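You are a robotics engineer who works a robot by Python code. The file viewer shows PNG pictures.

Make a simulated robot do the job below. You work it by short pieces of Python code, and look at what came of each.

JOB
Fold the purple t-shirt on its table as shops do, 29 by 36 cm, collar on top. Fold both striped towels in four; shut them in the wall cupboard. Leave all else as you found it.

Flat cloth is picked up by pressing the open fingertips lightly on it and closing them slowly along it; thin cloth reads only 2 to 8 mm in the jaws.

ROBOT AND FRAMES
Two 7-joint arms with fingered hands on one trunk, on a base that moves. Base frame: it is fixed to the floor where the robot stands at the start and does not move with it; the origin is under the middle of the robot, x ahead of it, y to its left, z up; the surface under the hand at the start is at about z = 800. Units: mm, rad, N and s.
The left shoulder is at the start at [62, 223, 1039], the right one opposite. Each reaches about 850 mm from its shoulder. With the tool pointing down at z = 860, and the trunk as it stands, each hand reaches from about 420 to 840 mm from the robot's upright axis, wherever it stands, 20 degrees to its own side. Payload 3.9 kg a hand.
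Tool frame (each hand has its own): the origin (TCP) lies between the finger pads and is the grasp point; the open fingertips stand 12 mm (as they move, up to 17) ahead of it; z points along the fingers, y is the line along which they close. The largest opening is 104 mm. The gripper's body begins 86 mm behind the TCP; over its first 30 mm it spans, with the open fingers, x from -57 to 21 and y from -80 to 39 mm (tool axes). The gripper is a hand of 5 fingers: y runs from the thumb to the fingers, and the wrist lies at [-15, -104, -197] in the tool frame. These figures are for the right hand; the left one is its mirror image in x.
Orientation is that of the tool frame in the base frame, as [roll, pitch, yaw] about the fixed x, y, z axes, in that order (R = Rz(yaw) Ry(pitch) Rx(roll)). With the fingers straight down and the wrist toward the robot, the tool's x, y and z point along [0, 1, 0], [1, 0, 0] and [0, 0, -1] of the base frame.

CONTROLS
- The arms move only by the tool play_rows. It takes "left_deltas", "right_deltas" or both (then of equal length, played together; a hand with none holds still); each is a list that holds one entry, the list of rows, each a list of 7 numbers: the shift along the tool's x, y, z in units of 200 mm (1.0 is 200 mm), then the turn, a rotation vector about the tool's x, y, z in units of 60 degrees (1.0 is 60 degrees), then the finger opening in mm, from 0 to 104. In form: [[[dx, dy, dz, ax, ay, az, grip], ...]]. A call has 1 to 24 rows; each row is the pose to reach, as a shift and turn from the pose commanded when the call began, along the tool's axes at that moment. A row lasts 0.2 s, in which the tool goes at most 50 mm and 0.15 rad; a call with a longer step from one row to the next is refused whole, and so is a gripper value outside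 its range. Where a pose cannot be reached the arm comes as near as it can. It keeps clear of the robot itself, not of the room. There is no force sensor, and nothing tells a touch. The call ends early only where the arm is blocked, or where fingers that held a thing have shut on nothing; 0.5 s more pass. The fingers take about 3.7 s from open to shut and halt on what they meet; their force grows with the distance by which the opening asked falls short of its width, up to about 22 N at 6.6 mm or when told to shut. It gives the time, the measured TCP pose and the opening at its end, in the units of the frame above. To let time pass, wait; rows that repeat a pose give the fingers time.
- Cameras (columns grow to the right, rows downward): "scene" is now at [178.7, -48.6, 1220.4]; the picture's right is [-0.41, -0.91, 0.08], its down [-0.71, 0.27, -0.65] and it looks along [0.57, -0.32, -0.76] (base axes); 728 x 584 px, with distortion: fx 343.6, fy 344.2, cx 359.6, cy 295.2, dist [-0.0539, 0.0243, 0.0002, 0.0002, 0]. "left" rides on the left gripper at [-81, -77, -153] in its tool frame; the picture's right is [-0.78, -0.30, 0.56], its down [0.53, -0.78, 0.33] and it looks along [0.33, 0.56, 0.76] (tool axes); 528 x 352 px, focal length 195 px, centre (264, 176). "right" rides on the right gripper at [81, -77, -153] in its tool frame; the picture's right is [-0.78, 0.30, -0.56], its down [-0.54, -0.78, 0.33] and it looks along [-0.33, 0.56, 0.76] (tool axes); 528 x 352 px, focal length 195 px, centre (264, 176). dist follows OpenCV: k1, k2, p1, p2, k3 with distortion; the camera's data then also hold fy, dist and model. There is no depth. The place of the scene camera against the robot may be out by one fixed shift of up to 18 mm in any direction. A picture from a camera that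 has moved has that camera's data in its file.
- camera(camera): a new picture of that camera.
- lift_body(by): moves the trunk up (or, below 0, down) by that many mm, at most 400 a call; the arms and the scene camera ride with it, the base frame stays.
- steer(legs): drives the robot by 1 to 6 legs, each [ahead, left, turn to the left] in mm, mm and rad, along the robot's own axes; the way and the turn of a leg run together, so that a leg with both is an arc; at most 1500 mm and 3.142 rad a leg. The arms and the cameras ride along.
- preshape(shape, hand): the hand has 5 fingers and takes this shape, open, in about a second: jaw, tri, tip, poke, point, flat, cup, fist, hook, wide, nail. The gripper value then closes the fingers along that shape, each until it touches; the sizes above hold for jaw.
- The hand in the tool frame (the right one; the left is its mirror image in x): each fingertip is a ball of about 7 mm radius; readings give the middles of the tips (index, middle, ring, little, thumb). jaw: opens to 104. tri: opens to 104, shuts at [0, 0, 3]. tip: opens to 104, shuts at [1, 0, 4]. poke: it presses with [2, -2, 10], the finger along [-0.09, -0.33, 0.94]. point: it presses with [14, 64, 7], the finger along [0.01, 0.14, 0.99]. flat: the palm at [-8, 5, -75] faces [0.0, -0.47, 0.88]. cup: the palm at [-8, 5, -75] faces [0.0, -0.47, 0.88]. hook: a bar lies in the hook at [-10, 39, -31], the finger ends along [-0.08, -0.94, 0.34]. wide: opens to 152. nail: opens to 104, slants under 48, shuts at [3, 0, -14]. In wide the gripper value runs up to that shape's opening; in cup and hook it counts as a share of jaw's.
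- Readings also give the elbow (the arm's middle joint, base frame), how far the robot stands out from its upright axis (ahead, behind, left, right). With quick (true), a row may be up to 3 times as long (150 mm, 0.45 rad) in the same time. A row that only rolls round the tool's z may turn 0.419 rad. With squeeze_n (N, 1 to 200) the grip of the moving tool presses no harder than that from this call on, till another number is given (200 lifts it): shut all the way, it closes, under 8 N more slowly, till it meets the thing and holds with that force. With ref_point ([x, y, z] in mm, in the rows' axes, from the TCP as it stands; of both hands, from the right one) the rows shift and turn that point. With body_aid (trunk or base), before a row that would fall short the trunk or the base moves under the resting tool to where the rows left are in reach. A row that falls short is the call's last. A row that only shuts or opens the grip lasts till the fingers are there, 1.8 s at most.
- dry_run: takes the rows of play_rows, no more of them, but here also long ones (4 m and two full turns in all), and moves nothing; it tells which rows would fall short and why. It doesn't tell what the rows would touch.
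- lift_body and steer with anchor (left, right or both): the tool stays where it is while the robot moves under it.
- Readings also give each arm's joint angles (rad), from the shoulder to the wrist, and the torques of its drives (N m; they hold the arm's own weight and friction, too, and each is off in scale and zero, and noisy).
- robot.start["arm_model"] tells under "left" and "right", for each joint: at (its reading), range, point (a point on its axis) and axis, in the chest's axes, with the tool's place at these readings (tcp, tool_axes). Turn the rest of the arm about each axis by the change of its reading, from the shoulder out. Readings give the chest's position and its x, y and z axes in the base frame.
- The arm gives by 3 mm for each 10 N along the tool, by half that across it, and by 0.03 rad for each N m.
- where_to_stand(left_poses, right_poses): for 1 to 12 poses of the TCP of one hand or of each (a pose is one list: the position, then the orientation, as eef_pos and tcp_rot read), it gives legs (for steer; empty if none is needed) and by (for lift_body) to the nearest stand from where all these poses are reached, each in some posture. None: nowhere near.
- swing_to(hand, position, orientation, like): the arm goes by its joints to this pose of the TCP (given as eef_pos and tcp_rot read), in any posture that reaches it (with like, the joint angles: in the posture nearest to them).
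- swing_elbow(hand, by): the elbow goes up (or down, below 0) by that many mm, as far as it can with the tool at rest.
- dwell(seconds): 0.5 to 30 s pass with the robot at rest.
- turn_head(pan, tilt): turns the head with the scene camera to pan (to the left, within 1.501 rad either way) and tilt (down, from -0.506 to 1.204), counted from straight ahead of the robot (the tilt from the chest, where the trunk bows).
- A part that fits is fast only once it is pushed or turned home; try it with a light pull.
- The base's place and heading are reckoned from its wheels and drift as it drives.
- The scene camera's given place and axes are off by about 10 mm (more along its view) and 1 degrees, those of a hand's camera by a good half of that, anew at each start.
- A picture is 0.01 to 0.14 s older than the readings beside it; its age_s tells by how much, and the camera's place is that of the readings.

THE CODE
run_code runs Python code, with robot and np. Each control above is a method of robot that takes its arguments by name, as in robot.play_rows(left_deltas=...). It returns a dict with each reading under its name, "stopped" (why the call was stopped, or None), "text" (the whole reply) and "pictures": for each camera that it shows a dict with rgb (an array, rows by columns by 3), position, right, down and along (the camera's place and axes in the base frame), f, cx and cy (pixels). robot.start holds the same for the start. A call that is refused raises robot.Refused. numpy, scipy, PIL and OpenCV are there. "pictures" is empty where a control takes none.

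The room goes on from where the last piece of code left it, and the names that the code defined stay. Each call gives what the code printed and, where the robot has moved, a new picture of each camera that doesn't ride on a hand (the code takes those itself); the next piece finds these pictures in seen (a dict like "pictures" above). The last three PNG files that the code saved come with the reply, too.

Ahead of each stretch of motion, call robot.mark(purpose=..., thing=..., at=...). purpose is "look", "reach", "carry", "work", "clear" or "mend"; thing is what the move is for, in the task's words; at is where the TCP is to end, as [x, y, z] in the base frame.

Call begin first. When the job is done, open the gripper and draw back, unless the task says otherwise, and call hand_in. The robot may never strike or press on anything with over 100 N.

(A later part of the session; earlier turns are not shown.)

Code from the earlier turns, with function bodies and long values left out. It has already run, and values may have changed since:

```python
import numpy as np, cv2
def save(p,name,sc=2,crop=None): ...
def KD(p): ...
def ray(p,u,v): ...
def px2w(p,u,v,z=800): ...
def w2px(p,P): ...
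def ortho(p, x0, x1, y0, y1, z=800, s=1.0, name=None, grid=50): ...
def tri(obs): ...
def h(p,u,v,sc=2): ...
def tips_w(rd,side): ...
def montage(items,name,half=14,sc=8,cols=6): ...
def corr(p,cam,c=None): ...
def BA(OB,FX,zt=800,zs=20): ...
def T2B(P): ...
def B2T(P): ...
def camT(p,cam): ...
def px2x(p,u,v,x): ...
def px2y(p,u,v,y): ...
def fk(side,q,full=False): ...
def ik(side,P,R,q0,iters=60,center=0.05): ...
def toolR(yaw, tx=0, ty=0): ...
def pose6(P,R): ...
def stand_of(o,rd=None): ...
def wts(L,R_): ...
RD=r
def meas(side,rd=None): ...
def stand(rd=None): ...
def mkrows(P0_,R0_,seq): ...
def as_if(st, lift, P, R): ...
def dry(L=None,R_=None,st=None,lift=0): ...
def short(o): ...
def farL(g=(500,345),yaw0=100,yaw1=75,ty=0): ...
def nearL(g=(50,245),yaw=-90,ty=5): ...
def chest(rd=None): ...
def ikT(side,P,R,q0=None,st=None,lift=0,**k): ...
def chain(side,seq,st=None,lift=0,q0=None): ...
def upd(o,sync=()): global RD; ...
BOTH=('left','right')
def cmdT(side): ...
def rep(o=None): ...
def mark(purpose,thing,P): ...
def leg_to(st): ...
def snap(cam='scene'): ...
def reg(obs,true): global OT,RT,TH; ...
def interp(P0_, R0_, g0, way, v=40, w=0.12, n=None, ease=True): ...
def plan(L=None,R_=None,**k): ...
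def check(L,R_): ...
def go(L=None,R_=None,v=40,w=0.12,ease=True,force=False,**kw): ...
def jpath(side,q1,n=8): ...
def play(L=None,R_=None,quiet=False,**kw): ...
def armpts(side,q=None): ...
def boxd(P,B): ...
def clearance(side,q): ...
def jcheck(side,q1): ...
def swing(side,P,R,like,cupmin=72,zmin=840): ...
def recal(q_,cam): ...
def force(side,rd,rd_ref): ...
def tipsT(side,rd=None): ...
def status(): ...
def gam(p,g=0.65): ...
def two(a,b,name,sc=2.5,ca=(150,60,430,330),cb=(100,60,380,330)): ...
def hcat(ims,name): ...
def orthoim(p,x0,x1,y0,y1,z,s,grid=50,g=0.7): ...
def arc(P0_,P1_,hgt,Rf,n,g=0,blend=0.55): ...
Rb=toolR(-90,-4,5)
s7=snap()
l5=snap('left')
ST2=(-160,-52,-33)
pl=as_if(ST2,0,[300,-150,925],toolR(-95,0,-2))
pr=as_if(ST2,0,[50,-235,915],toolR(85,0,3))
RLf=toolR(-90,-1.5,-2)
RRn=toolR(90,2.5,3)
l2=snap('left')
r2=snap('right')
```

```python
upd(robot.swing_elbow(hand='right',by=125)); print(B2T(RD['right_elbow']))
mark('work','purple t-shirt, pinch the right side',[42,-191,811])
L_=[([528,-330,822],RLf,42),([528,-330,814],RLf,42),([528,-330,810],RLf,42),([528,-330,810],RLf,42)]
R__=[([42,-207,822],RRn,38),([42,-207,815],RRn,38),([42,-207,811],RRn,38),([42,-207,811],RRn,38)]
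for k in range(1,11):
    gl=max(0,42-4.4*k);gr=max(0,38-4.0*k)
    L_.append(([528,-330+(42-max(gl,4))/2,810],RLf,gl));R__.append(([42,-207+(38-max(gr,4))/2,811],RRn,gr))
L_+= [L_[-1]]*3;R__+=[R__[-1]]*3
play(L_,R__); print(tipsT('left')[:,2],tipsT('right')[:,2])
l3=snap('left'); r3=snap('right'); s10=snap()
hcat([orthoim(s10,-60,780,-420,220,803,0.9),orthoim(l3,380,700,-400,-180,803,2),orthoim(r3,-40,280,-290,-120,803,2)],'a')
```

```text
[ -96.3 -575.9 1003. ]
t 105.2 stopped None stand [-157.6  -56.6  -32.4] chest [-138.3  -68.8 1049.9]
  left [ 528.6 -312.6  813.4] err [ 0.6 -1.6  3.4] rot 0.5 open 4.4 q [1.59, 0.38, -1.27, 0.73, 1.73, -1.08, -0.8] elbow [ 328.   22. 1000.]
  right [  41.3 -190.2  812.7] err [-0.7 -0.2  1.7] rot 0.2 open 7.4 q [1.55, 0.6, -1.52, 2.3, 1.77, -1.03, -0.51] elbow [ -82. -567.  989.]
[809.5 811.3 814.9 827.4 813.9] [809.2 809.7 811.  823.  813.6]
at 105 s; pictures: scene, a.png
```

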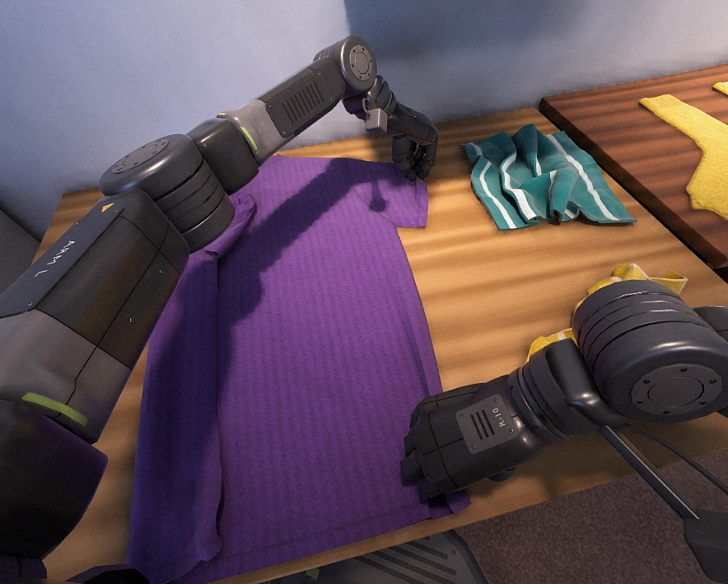

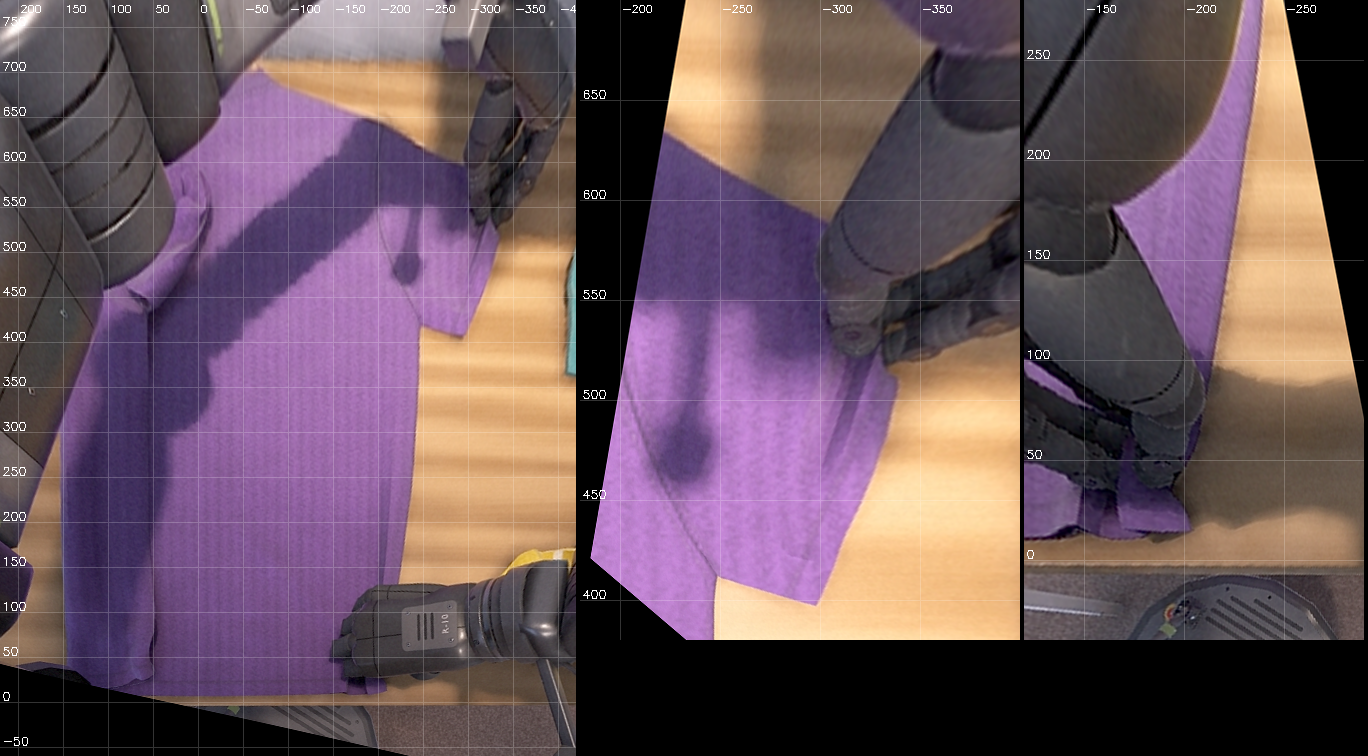

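```python
mark('work','purple t-shirt, fold the right side in',[533,20,838])
L_=arc([528,-311,812],[533,8,852],122,lambda t:toolR(-90,-1.5-30*t,-2),20)
R__=arc([42,-190,812],[40,-108,834],40,lambda t:toolR(90,2.5-40*t,3+14*t),20)
ok,t_=check(L_,R__); print(ok,t_[:200])
q=None; cl=[]
for P,R,g in L_[:10]:
    q,_,_=ikT('left',P,R,q); cl.append(round(clearance('left',q)))
print(cl)
if ok and min(cl)>80:
    play(L_,R__)
    r5=snap('right'); s7=snap(); l5=snap('left')
    hcat([orthoim(s7,-40,780,-320,240,806,1)],'a')
    save(np.hstack([gam(l5),gam(r5)]),'b',sc=1.4)
```

```text
True every row is in reach
[120, 114, 111, 111, 117, 127, 136, 150, 164, 181]
t 110.2 stopped None stand [-157.6  -56.6  -32.4] chest [-137.   -65.7 1050.1]
  left [532.9   8.3 852.3] err [-0.1  0.3  0.3] rot 0.2 open 3.2 q [1.05, 1.26, -0.85, 1.2, 2.54, -1.14, -1.45] elbow [258. 309. 981.]
  right [  40.3 -108.   834. ] err [0.3 0.  0. ] rot 0.3 open 5.1 q [1.82, -0.19, -1.62, 1.92, 1.89, -1.5, 0.04] elbow [  86. -378. 1066.]
at 110 s; pictures: scene, a.png, b.png
```

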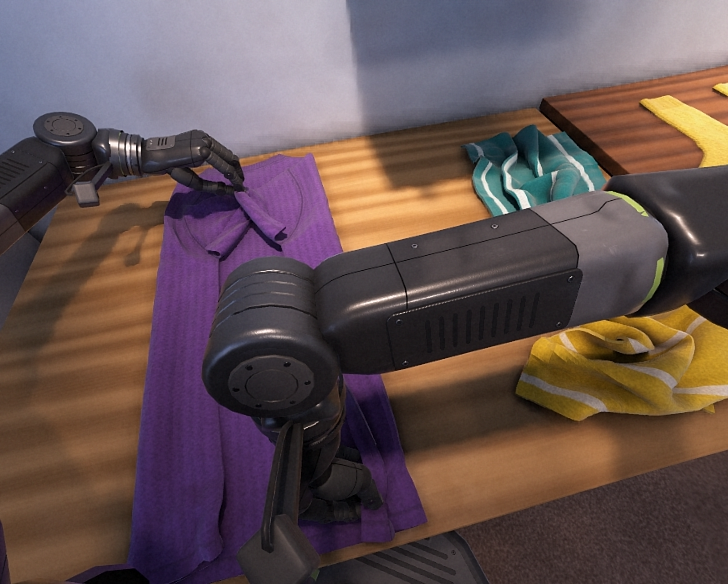

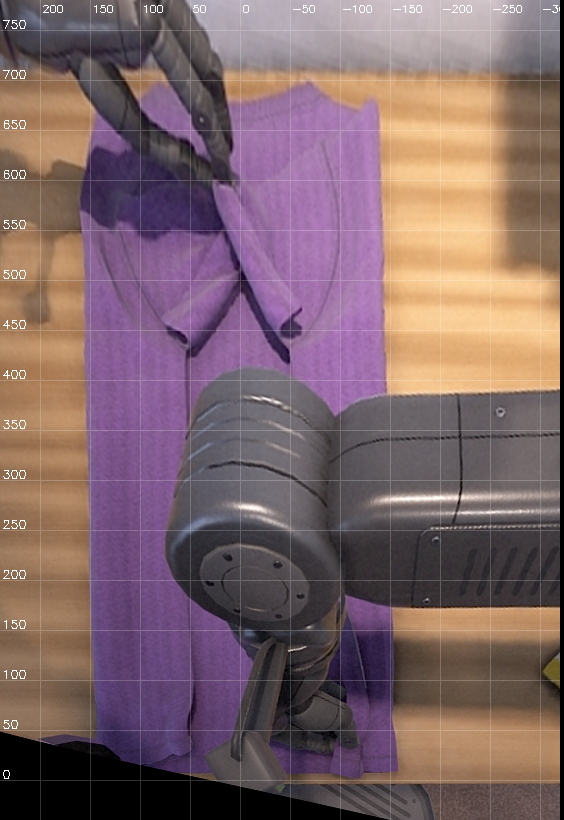

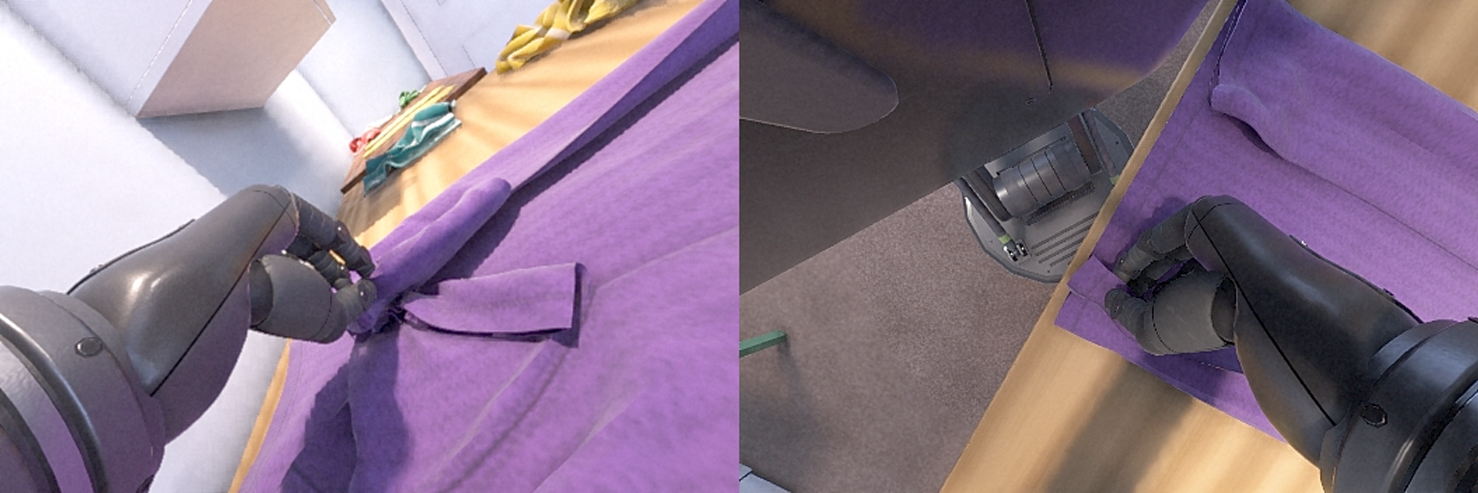

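```python
go([([535,24,846],toolR(-90,-33,-2),0)],[([39,-86,829],toolR(90,-40,17),0)],v=10,quiet=True)
mark('clear','purple t-shirt, right side',[500,50,900])
go([([535,32,846],toolR(-90,-30,-2),18),([533,54,860],toolR(-90,-20,-2),36),([500,60,905],toolR(-75,-8,-2),40)],
   [([39,-81,829],toolR(90,-37,16),18),([40,-74,852],toolR(90,-20,11),36),([70,-100,890],toolR(85,0,5),40)],v=15,w=0.08)
r5=snap('right'); s7=snap(); l5=snap('left')
hcat([orthoim(s7,-40,780,-320,240,806,1),orthoim(r5,-40,370,-200,40,805,2)],'a')
save(np.hstack([gam(l5),gam(r5)]),'b',sc=1.4)
```

```text
t 114.8 stopped None stand [-157.6  -56.6  -32.4] chest [-137.3  -66.1 1050. ]
  left [499.8  60.2 905.3] err [-0.2  0.2  0.3] rot 0.3 open 41.2 q [1.25, 1.48, -0.89, 1.56, 2.04, -1.14, -0.74] elbow [ 225.  349. 1033.]
  right [ 70.  -99.7 889.8] err [ 0.   0.3 -0.2] rot 0.3 open 40.2 q [1.74, 0.23, -1.41, 2.18, 1.8, -1.07, -0.09] elbow [  17. -498. 1046.]
at 115 s; pictures: scene, a.png, b.png
```

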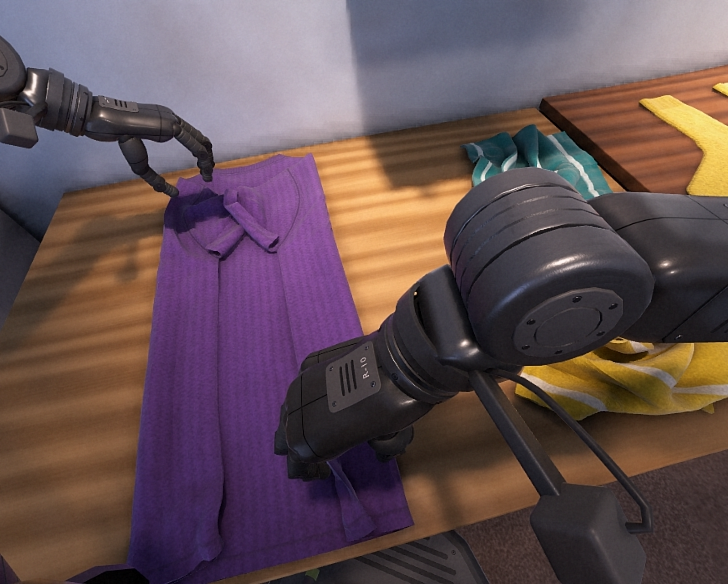

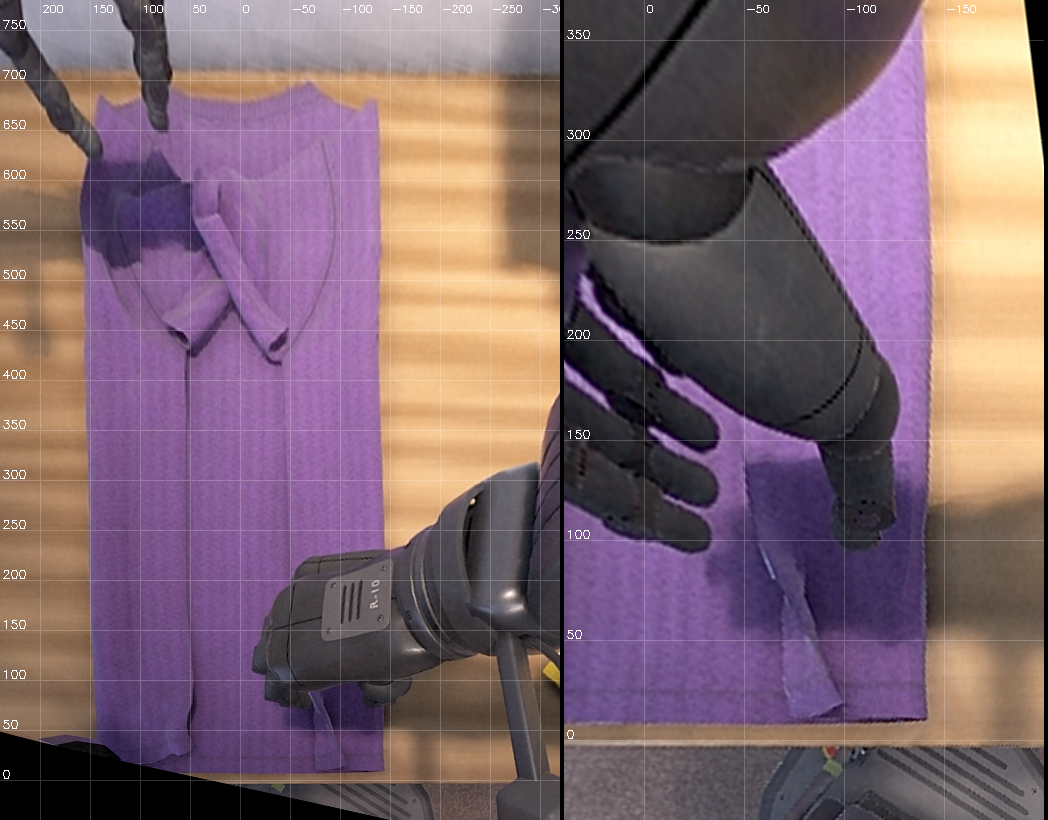

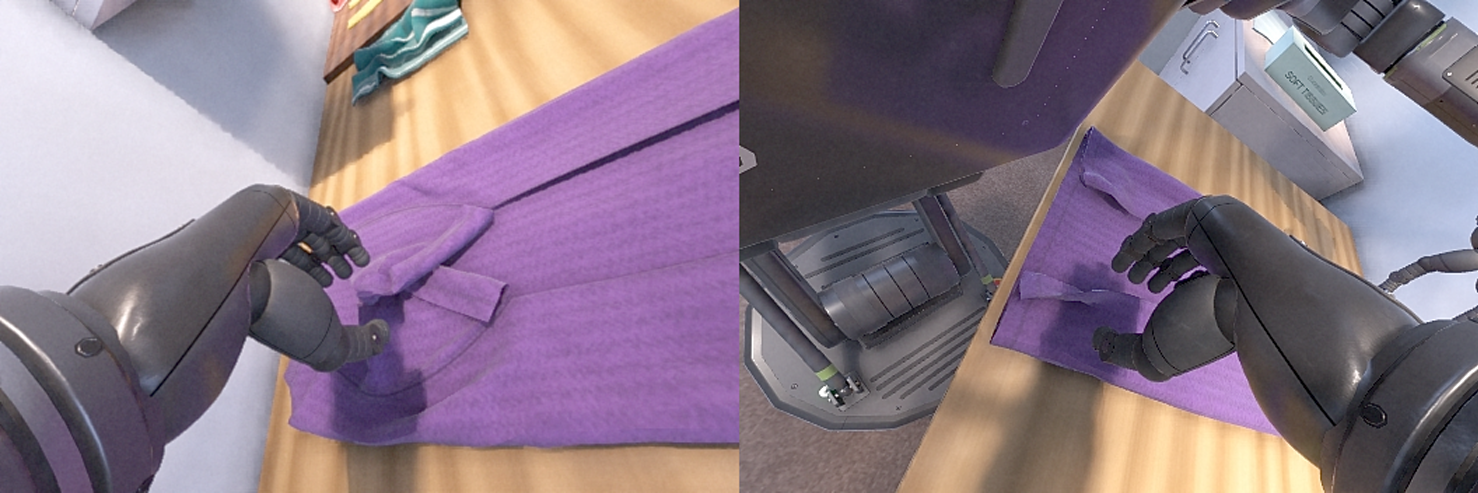

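```python
ST3=(-108,3,0)
mark('reach','purple t-shirt, shoulders',[648,-103,813])
pl=as_if(ST3,0,[420,130,915],toolR(-8,0,-3)); pr=as_if(ST3,0,[400,-125,915],toolR(8,0,-3))
print(pl[0],pr[0])
if go([(*pl,40)],[(*pr,40)]):
    upd(robot.turn_head(pan=0.0,tilt=0.75))
    upd(robot.steer(legs=[leg_to(ST3)]),BOTH); rep()
    s9=snap(); hcat([orthoim(s9,-60,780,-720,440,803,1)],'a')
```

```text
[ 356.1 -232.6  915. ] [ 202.5 -437.1  915. ]
t 120.0 stopped None stand [-157.6  -56.6  -32.4] chest [-137.9  -68.9 1049.7]
  left [ 356.2 -233.5  914.7] err [ 0.1 -0.9 -0.3] rot 0.2 open 41.2 q [1.56, 0.71, -1.13, 2.03, 0.96, -1.59, 1.03] elbow [ 336.  132. 1004.]
  right [ 202.8 -437.4  914.9] err [ 0.4 -0.3 -0.1] rot 0.2 open 40.2 q [1.9, 0.8, -1.52, 2.11, 1.09, -1.39, 1.21] elbow [-142. -592. 1081.]
t 123.3 stopped None stand [-110.7    5.9   -0.8] chest [ -85.8    0.5 1049.8]
  left [421.  117.2 915.3] err [0. 0. 0.] rot 0.0 open 41.2 q [1.57, 0.71, -1.13, 2.03, 0.96, -1.59, 1.03] elbow [ 215.  420. 1004.]
  right [ 396.5 -136.7  914.8] err [0. 0. 0.] rot 0.0 open 40.2 q [1.9, 0.8, -1.52, 2.11, 1.09, -1.39, 1.21] elbow [ 183. -449. 1080.]
at 123 s; pictures: scene, a.png
```

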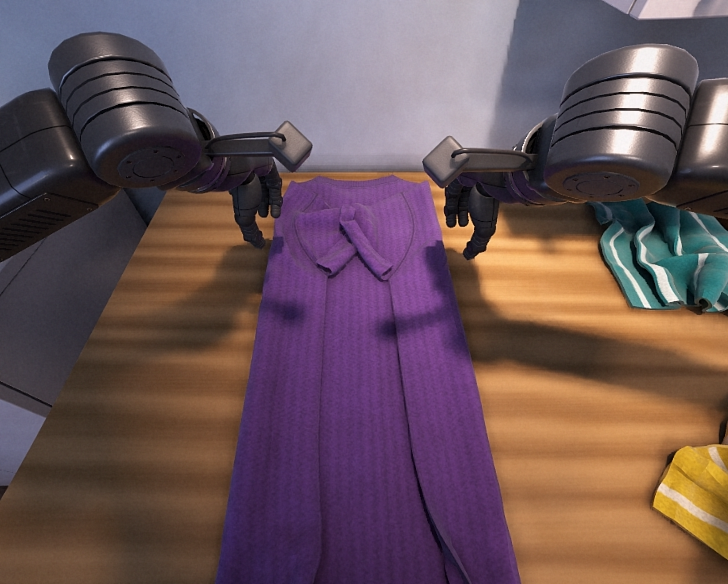

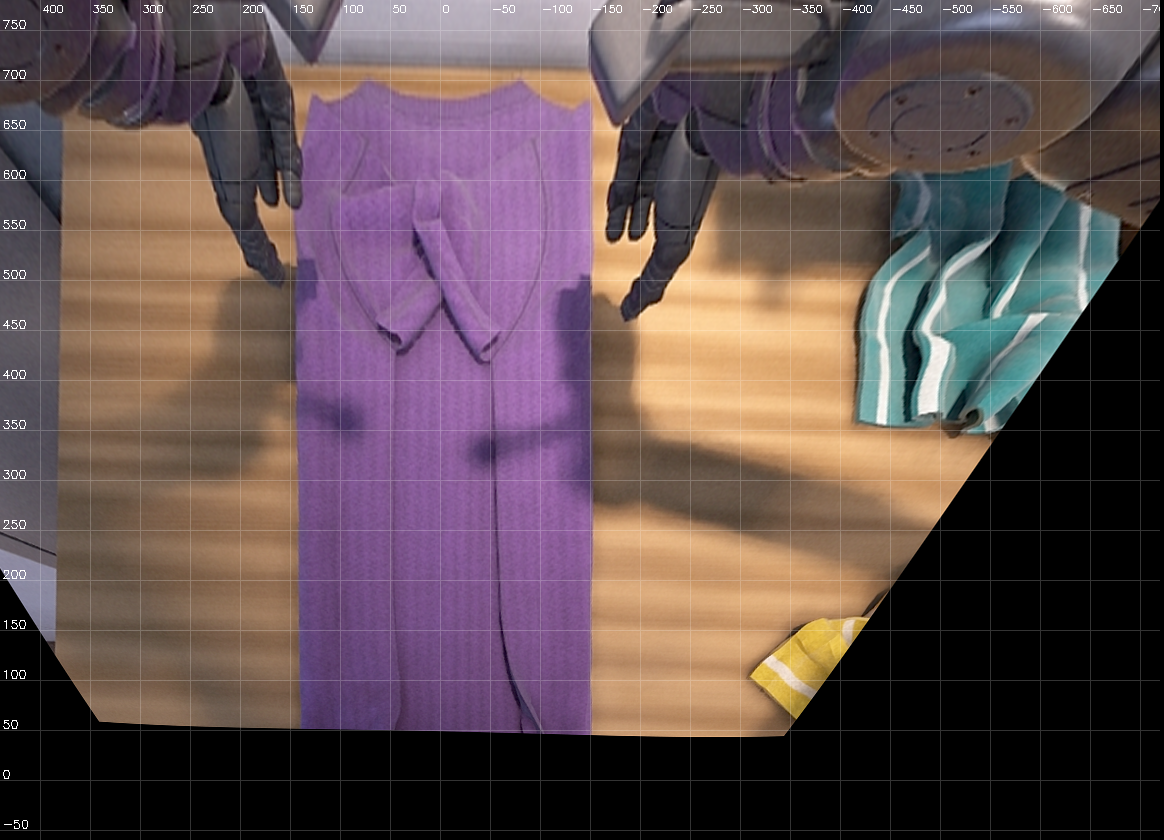

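```python
reg([(701,71),(700,-80),(427,42),(418,-46),(100,141),(100,-151)],[(700,80),(699,-71),(426,51),(417,-37),(99,149),(99,-143)])
s9=recal(s9,'scene'); print(stand(),'cup corner',px2w(s9,635.5,18,z=1130), px2x(s9,635.5,18,437))
def clr(side,seq,q=None):
    out=[]
    for P,R,g in seq:
        q,e1,e2=ikT(side,P,R,q,center=0.0); e,w_,p,_=armpts(side,q); out.append((round(clearance(side,q)),round(e1),round(e[2])))
    return out
for yaw in (0,-12,-25):
    seq=[([x,-102,z],toolR(yaw,0,ty),0) for x,z,ty in [(560,860,0),(648,813,0),(610,860,-3),(570,905,-7),(520,960,-12),(470,1015,-17),(420,1070,-22),(365,1115,-28)]]
    print(yaw,clr('right',seq))
hcat([orthoim(s9,560,740,-180,180,806,3,grid=20)],'a')
```

```text
reg [ 1.  -8.1] -0.08 res 0.31821103829220476
[-111.7   13.8   -0.7] cup corner [ 444.  -242.7 1130. ] [ 437.  -237.9 1131.7]
0 [(99, 0, 1053), (126, 0, 1024), (95, 0, 1050), (85, 0, 1074), (111, 0, 1100), (137, 0, 1125), (141, 0, 1153), (150, 0, 1179)]
-12 [(106, 0, 1055), (133, 0, 1026), (103, 0, 1052), (95, 0, 1076), (119, 0, 1102), (146, 0, 1129), (144, 0, 1158), (150, 0, 1185)]
-25 [(114, 0, 1057), (147, 0, 1027), (112, 0, 1054), (103, 0, 1078), (124, 0, 1105), (155, 0, 1133), (145, 0, 1162), (150, 0, 1190)]
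at 123 s; pictures: a.png
```

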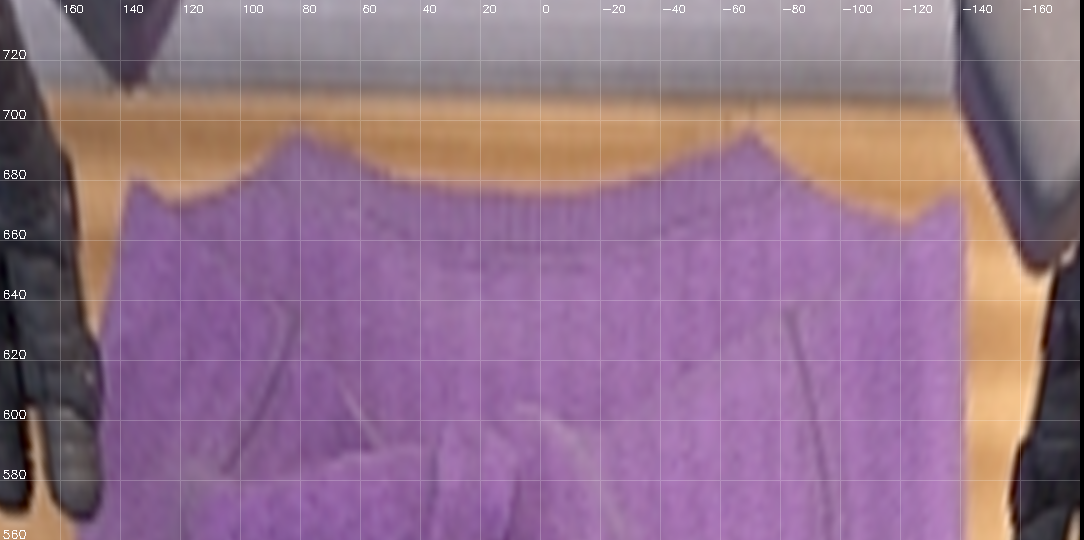

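```python
RLs=toolR(0,0,0);RRs=toolR(-10,0,0)
go([([560,114,865],toolR(-2,0,-2),46),([634,112,834],RLs,46)],[([555,-108,860],toolR(-6,0,-2),46),([634,-100,834],RRs,46)])
print(clearance('right',RD['right_joint angles']))
l2=snap('left'); r2=snap('right')
hcat([orthoim(l2,540,740,20,190,805,3.5,grid=20),orthoim(r2,540,740,-180,-10,805,3.5,grid=20)],'a'); print(tipsT('left'),tipsT('right'))
```

```text
t 125.4 stopped None stand [-111.6   13.9   -0.7] chest [ -85.3    9.3 1049.9]
  left [634.4 112.7 834.6] err [0.4 0.7 0.6] rot 0.0 open 46.0 q [1.58, 0.25, -1.2, 0.92, 0.84, -1.2, 0.68] elbow [273. 290. 996.]
  right [633.8 -99.6 834.4] err [-0.2  0.4  0.4] rot 0.4 open 45.3 q [1.72, 0.2, -1.55, 0.86, 1.02, -1.15, 0.94] elbow [ 272. -263. 1036.]
117.1740108778022
[[664.7 107.  830.4]
 [665.2 123.2 831. ]
 [665.  141.3 834.4]
 [666.  154.8 846.9]
 [604.4 112.6 832. ]] [[ 665.1  -99.   830.6]
 [ 662.  -116.1  831.6]
 [ 658.7 -132.3  833.9]
 [ 656.9 -147.8  847. ]
 [ 604.   -94.5  831. ]]
at 125 s; pictures: scene, a.png
```

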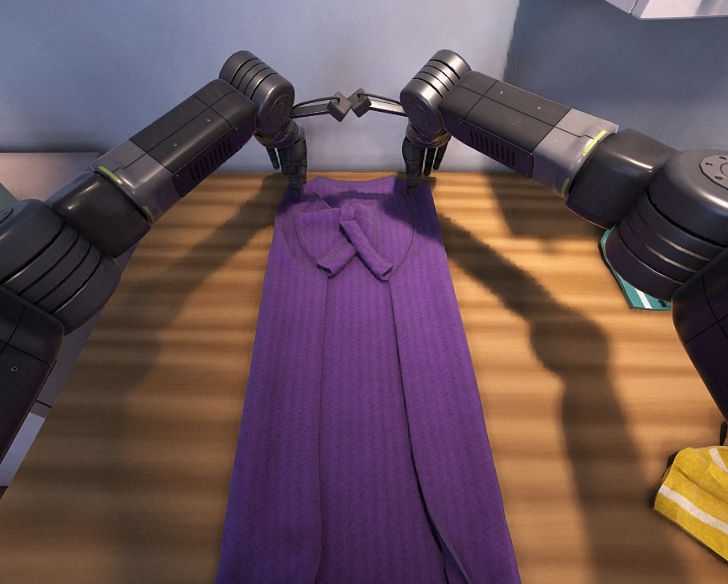

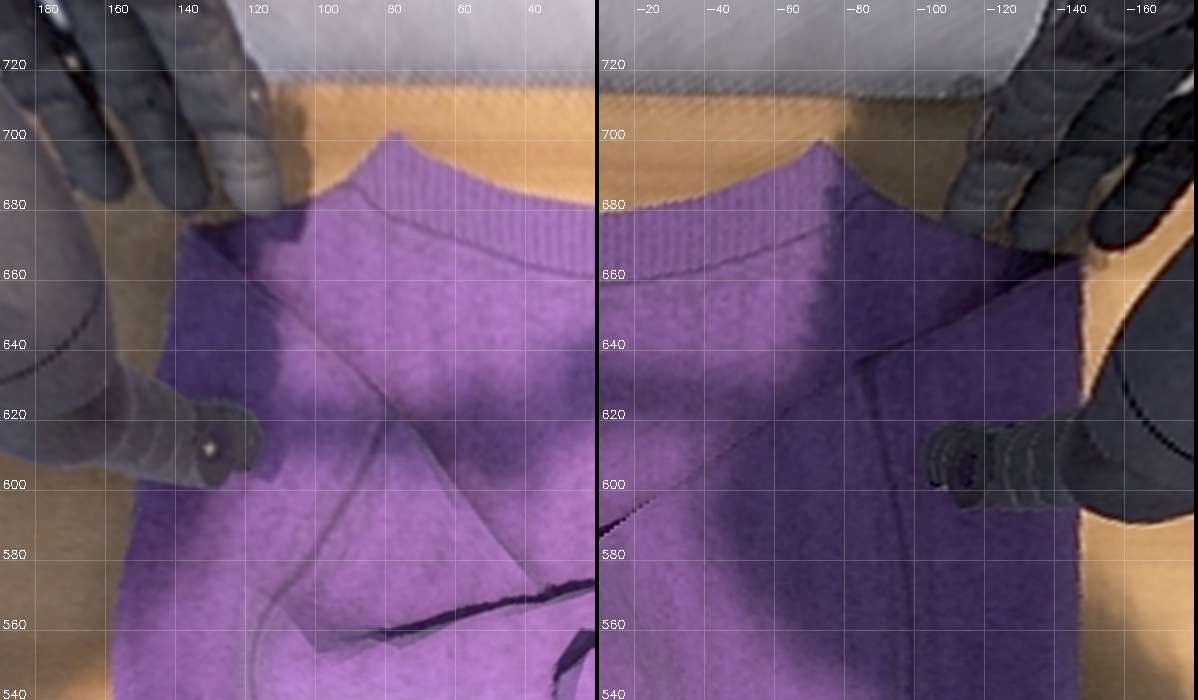

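```python
mark('work','purple t-shirt, pinch the shoulders',[620,-101,812])
RLs=toolR(-14,0,0);RRs=toolR(-7,0,0)
L_=[([637,113,829],toolR(-7),46),([640,114,822],RLs,46),([640,114,815],RLs,46),([640,114,811],RLs,46),([640,114,811],RLs,46)]
R__=[([636,-101,829],toolR(-8),46),([637,-102,822],RRs,46),([637,-102,815],RRs,46),([637,-102,811],RRs,46),([637,-102,811],RRs,46)]
for k in range(1,12):
    g=max(0,46-4.3*k); d=(46-max(g,8))/2
    L_.append((np.array([640,114,811])-RLs[:,1]*d,RLs,g));R__.append((np.array([637,-102,811])-RRs[:,1]*d,RRs,g))
L_+= [L_[-1]]*3;R__+=[R__[-1]]*3
play(L_,R__); print(tipsT('left')[:,2],tipsT('right')[:,2])
l3=snap('left'); r3=snap('right'); two(l3,r3,'a',ca=(170,90,430,330),cb=(100,90,360,330))
```

```text
t 129.9 stopped None stand [-111.6   13.9   -0.7] chest [ -86.3    9.4 1049.8]
  left [622.5 118.5 813.5] err [ 0.9 -0.1  2.5] rot 0.3 open 6.0 q [1.52, 0.33, -1.18, 0.99, 0.97, -1.1, 0.41] elbow [264. 315. 979.]
  right [619.  -98.9 813.9] err [0.9 0.8 2.9] rot 0.3 open 6.7 q [1.7, 0.25, -1.58, 0.98, 1.02, -1.11, 0.97] elbow [ 268. -281. 1028.]
[808.8 809.3 814.3 825.5 813.7] [809.9 810.5 813.4 825.3 814.3]
at 130 s; pictures: scene, a.png
```

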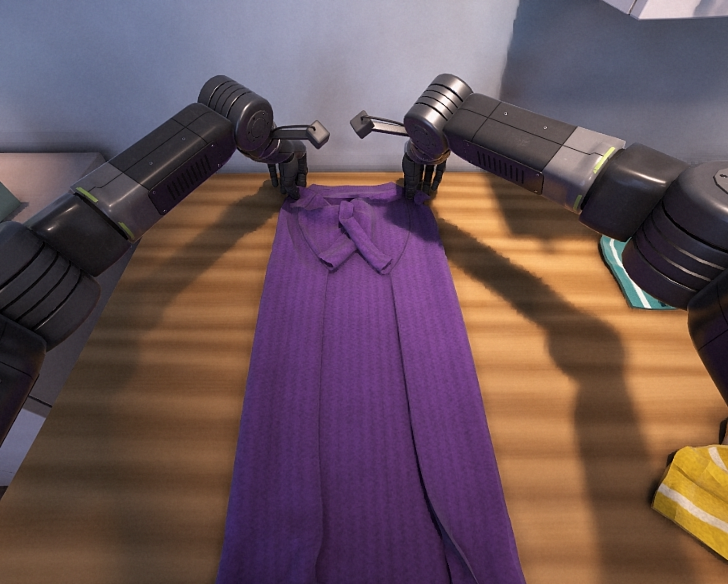

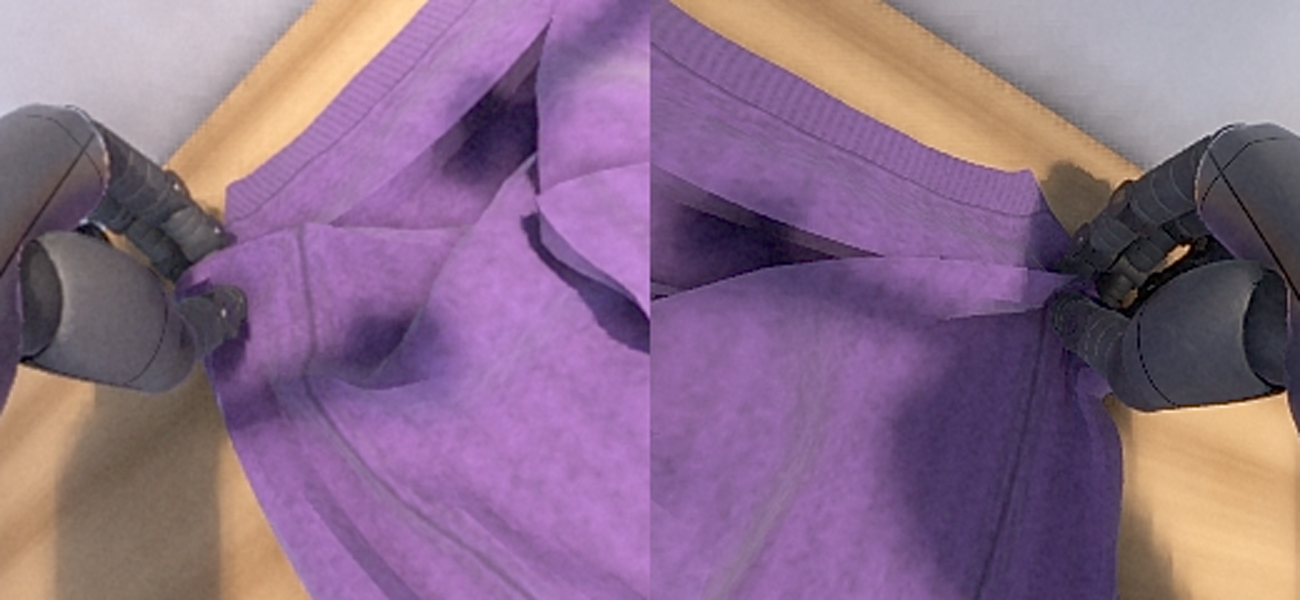

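```python
mark('work','purple t-shirt, fold the top half over',[365,-99,1060])
def both(path,yl=118.5,yr=-99.5,yawl=-14,yawr=-7,g=0):
    return [([x,yl,z],toolR(yawl,0,ty),g) for x,z,ty in path],[([x,yr,z],toolR(yawr,0,ty),g) for x,z,ty in path]
a,b=both([(608,832,0),(575,868,-4),(530,912,-9)])
print(clr('right',b))
go(a,b,v=22)
print(clearance('right',RD['right_joint angles']))
l3=snap('left'); r3=snap('right'); save(np.hstack([gam(l3),gam(r3)]),'a',sc=1.4)
```

```text
[(115, 0, 1036), (103, 0, 1055), (113, 0, 1075)]
t 132.0 stopped None stand [-111.6   13.9   -0.7] chest [ -85.8    9.5 1049. ]
  left [530.5 120.2 912.1] err [0.5 1.7 0.1] rot 0.2 open 5.8 q [1.57, 0.59, -1.15, 1.66, 0.87, -1.33, 0.74] elbow [235. 396. 999.]
  right [530.3 -99.1 912.3] err [0.3 0.4 0.3] rot 0.2 open 6.4 q [1.85, 0.51, -1.56, 1.63, 0.9, -1.36, 1.3] elbow [ 239. -362. 1073.]
114.06986945314885
at 132 s; pictures: scene, a.png
```

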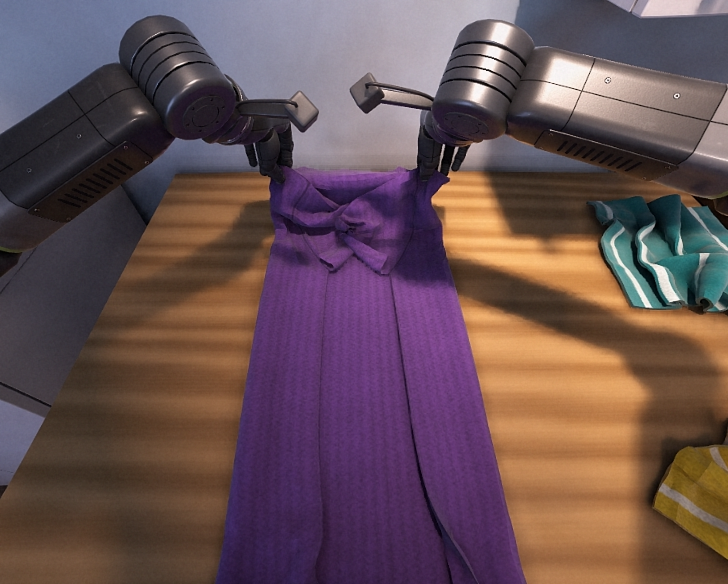

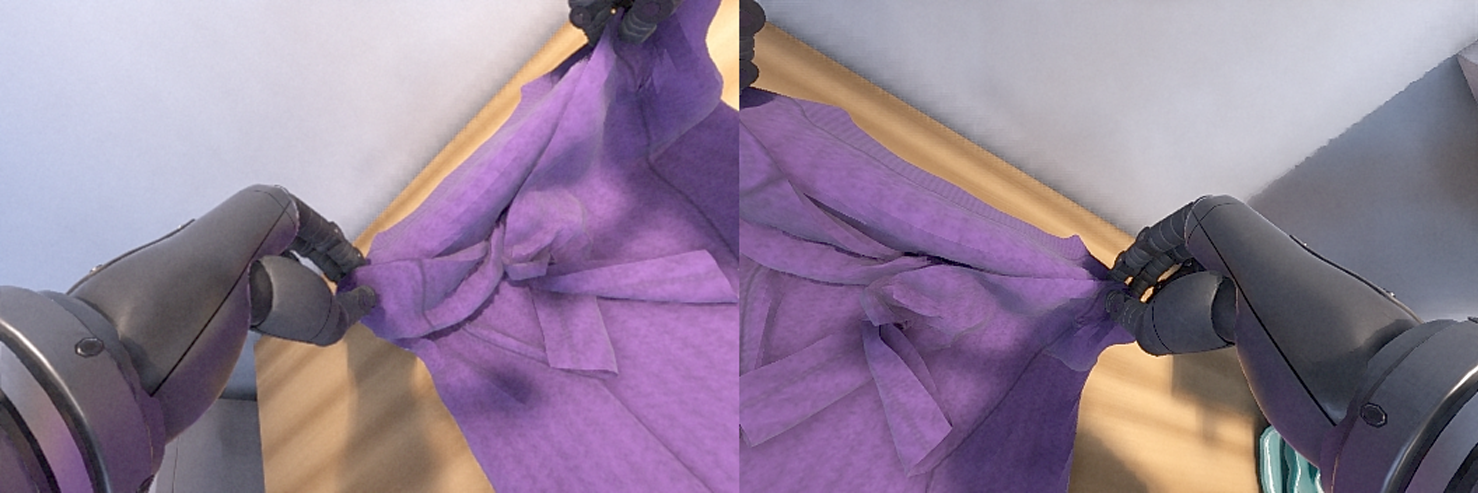

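```python
a,b=both([(470,972,-14),(415,1025,-20),(368,1058,-26)])
if go(a,b,v=28):
    upd(robot.steer(legs=[[-270.,0.,0.]],anchor='both')); rep(); upd(RD,BOTH)
    s11=snap(); l3=snap('left'); r3=snap('right'); save(np.hstack([gam(l3),gam(r3)]),'a',sc=1.4)
    hcat([orthoim(s11,-60,780,-420,440,803,1)],'b')
```

```text
t 135.2 stopped None stand [-111.6   13.9   -0.7] chest [ -87.4    9.5 1049.8]
  left [ 368.5  120.1 1057.9] err [ 0.5  1.6 -0.1] rot 0.2 open 4.1 q [1.78, 0.72, -0.98, 2.31, 0.91, -1.74, 1.07] elbow [ 213.  431. 1063.]
  right [ 367.8  -98.1 1058.3] err [-0.2  1.4  0.3] rot 0.1 open 6.2 q [2.14, 0.65, -1.4, 2.28, 0.97, -1.77, 1.62] elbow [ 195. -401. 1151.]
t 141.5 stopped None stand [-374.8   16.2   -1. ] chest [-348.1   14.7 1049.1]
  left [ 375.5  121.  1057.9] err [ 7.5  2.5 -0.1] rot 0.2 open 4.1 q [1.78, 0.41, -1.09, 1.25, 0.78, -1.14, 0.53] elbow [  -0.  347. 1060.]
  right [ 375.6  -96.2 1058.3] err [7.6 3.3 0.3] rot 0.2 open 6.2 q [1.99, 0.37, -1.49, 1.23, 0.81, -1.16, 1.11] elbow [ -14. -312. 1119.]
at 142 s; pictures: scene, a.png, b.png
```

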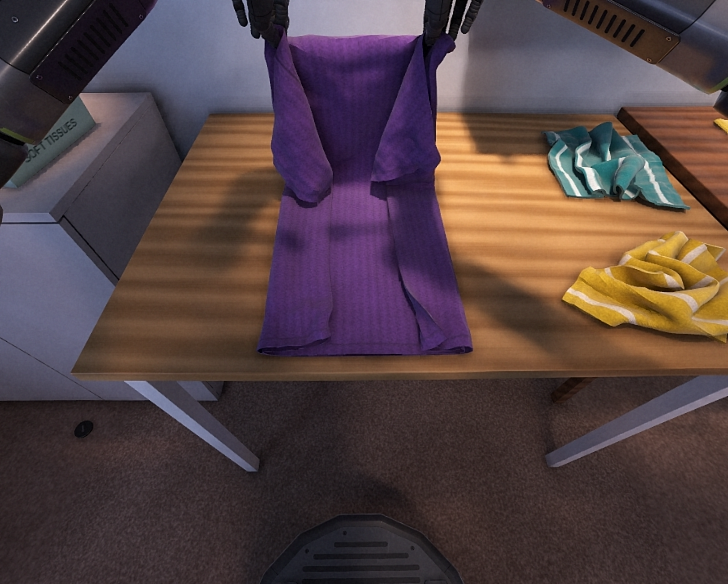

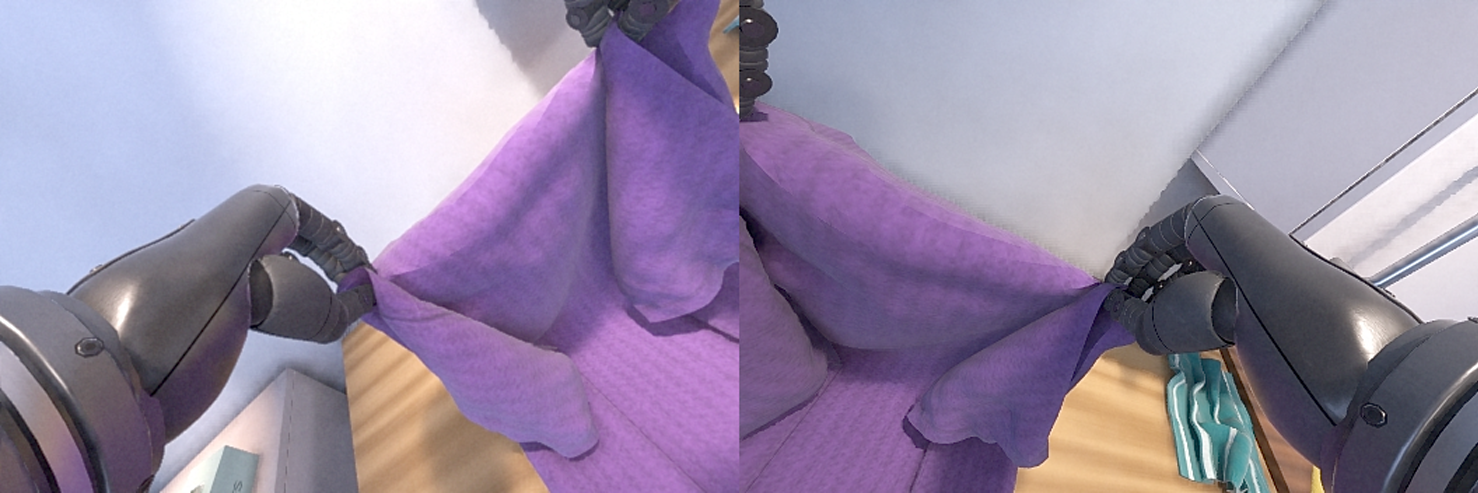

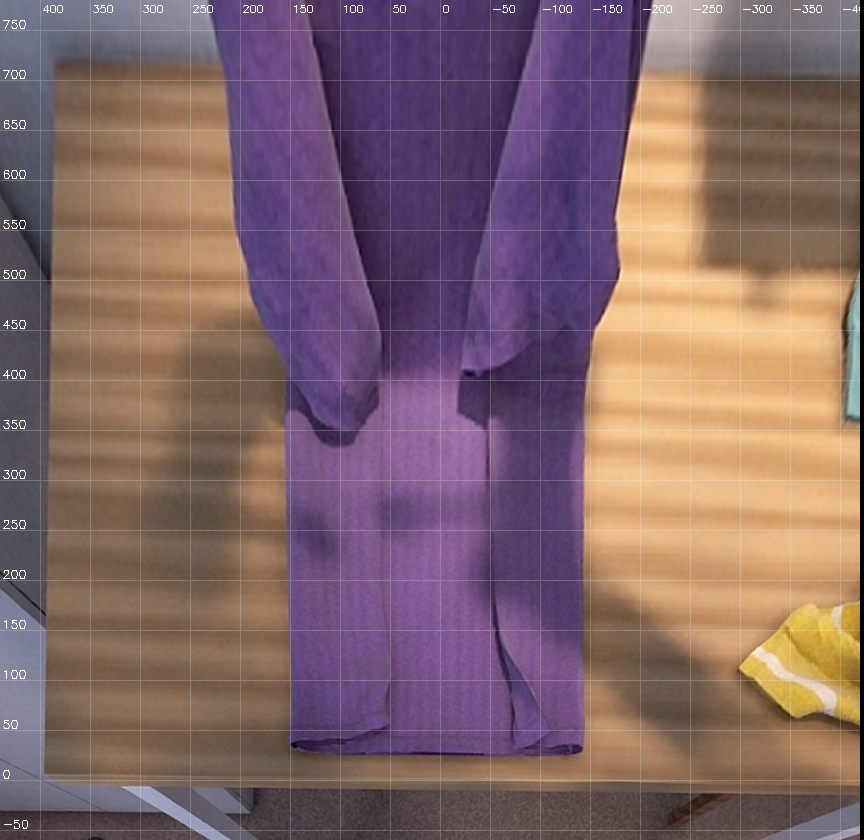

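```python
mark('work','purple t-shirt, lay the top half on the hem',[125,-100,840])
a,b=both([(325,1035,-29),(260,978,-33),(195,915,-38),(150,865,-42)],yl=119,yr=-101)
go(a,b,v=24)
s12=snap(); l3=snap('left'); r3=snap('right'); save(np.hstack([gam(l3),gam(r3)]),'a',sc=1.4)
hcat([orthoim(s12,-60,500,-300,300,812,1.4)],'b')
```

```text
t 145.5 stopped None stand [-374.7   16.2   -1. ] chest [-349.4   14.7 1049. ]
  left [149.7 119.  865. ] err [-0.3  0.   0. ] rot 0.3 open 4.1 q [1.16, 0.8, -1.31, 2.35, -0.17, -1.37, 1.21] elbow [-102.  456.  912.]
  right [ 149.7 -100.9  864.9] err [-0.3  0.1 -0.1] rot 0.1 open 6.0 q [1.61, 0.67, -1.82, 2.31, -0.1, -1.71, 1.86] elbow [ -52. -401.  999.]
at 146 s; pictures: scene, a.png, b.png
```

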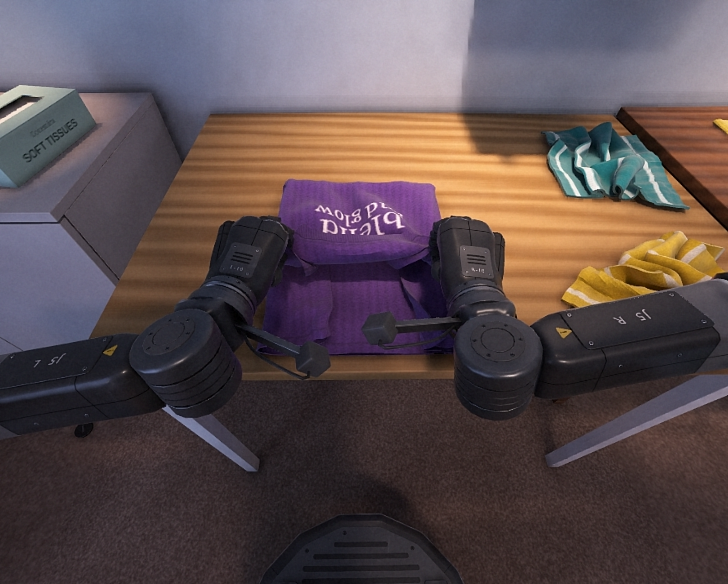

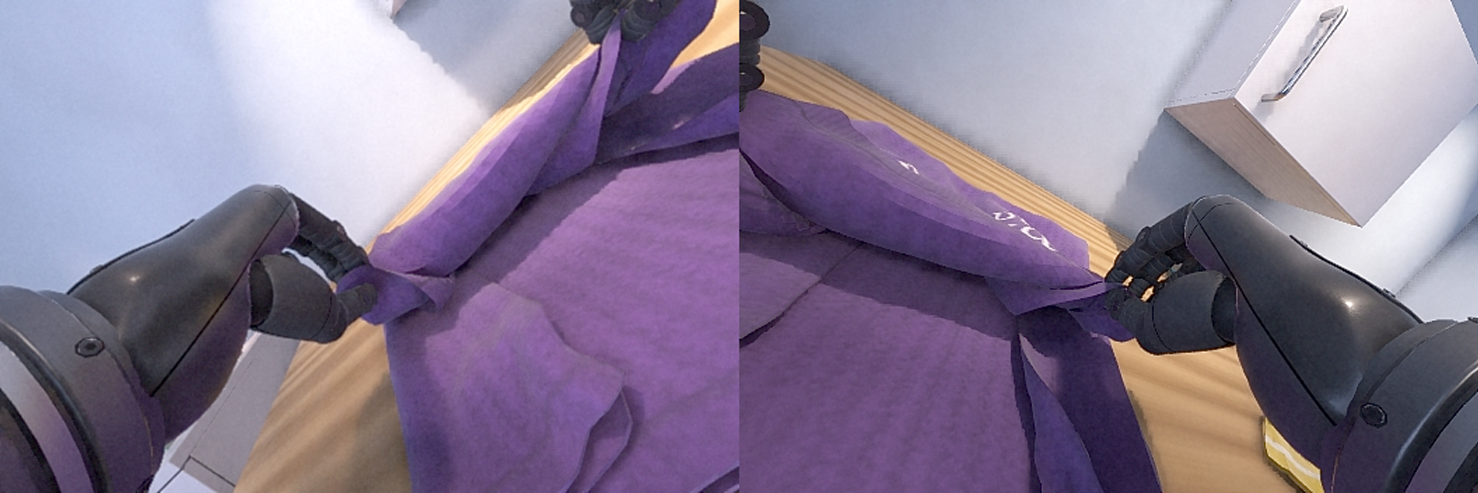

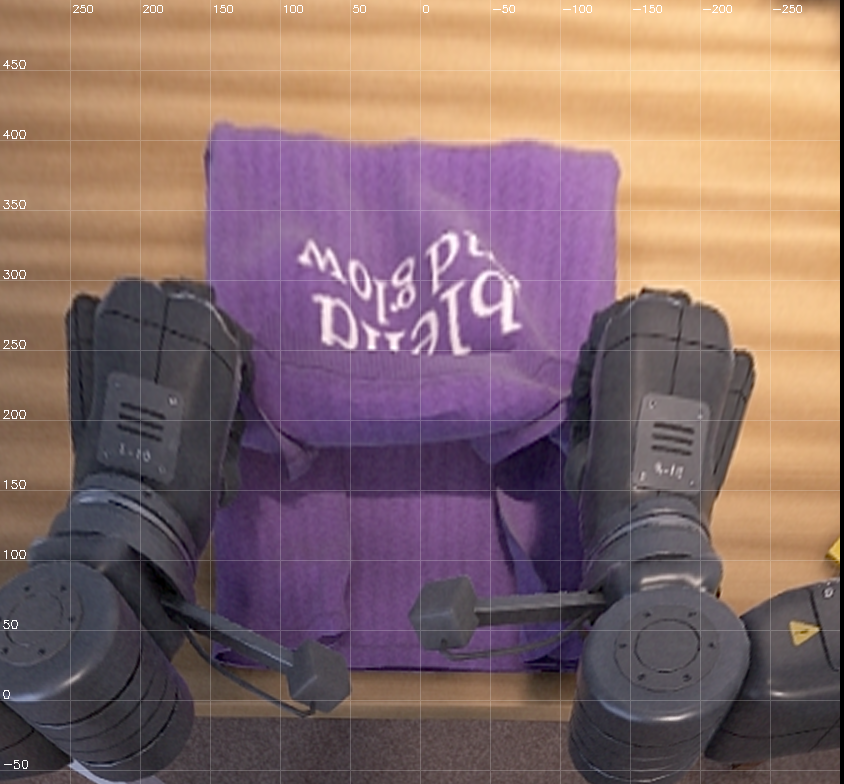

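```python
go([([112,121,840],toolR(-12,0,-46),0)],[([126,-103,840],toolR(-5,0,-46),0)],v=10,quiet=True)
s12=snap()
mark('clear','purple t-shirt',[60,-110,900])
go([([104,121,841],toolR(-12,0,-44),16),([80,122,846],toolR(-12,0,-34),28),([50,125,868],toolR(-12,0,-22),36),([45,150,915],toolR(-12,0,-15),36)],
   [([118,-103,841],toolR(-5,0,-44),16),([92,-104,846],toolR(-3,0,-34),28),([58,-108,868],toolR(0,0,-22),36),([50,-135,915],toolR(10,0,-15),36)],v=14,w=0.08)
s13=snap(); l3=snap('left'); r3=snap('right'); save(np.hstack([gam(l3),gam(r3)]),'a',sc=1.4)
hcat([orthoim(s12,-60,500,-220,230,812,1.3),orthoim(s13,-60,500,-220,230,812,1.3)],'b')
```

```text
NOT MOVED: left hand would fall short: row 6, 7, 8, 9, 10, 11, 12, 13, 14 (row 6: joint 4 at its end (1 is at the shoulder); short by 7.0 mm and 0.035 rad; the last pose is in reach with the trunk moved by 100.0 mm; with body_aid the robot looks for a place from which the rows are in reach)
right hand would fall short: row 8, 9, 10, 11, 12, 13, 14 (row 8: joint 4 at its end (1 is at the shoulder); short by 17.0 mm and 0.07 rad; the last pose is in reach with the trunk moved by 50.0 mm; with body_aid the robot looks for a place from which the rows are in reach)
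at 151 s; pictures: scene, a.png, b.png
```

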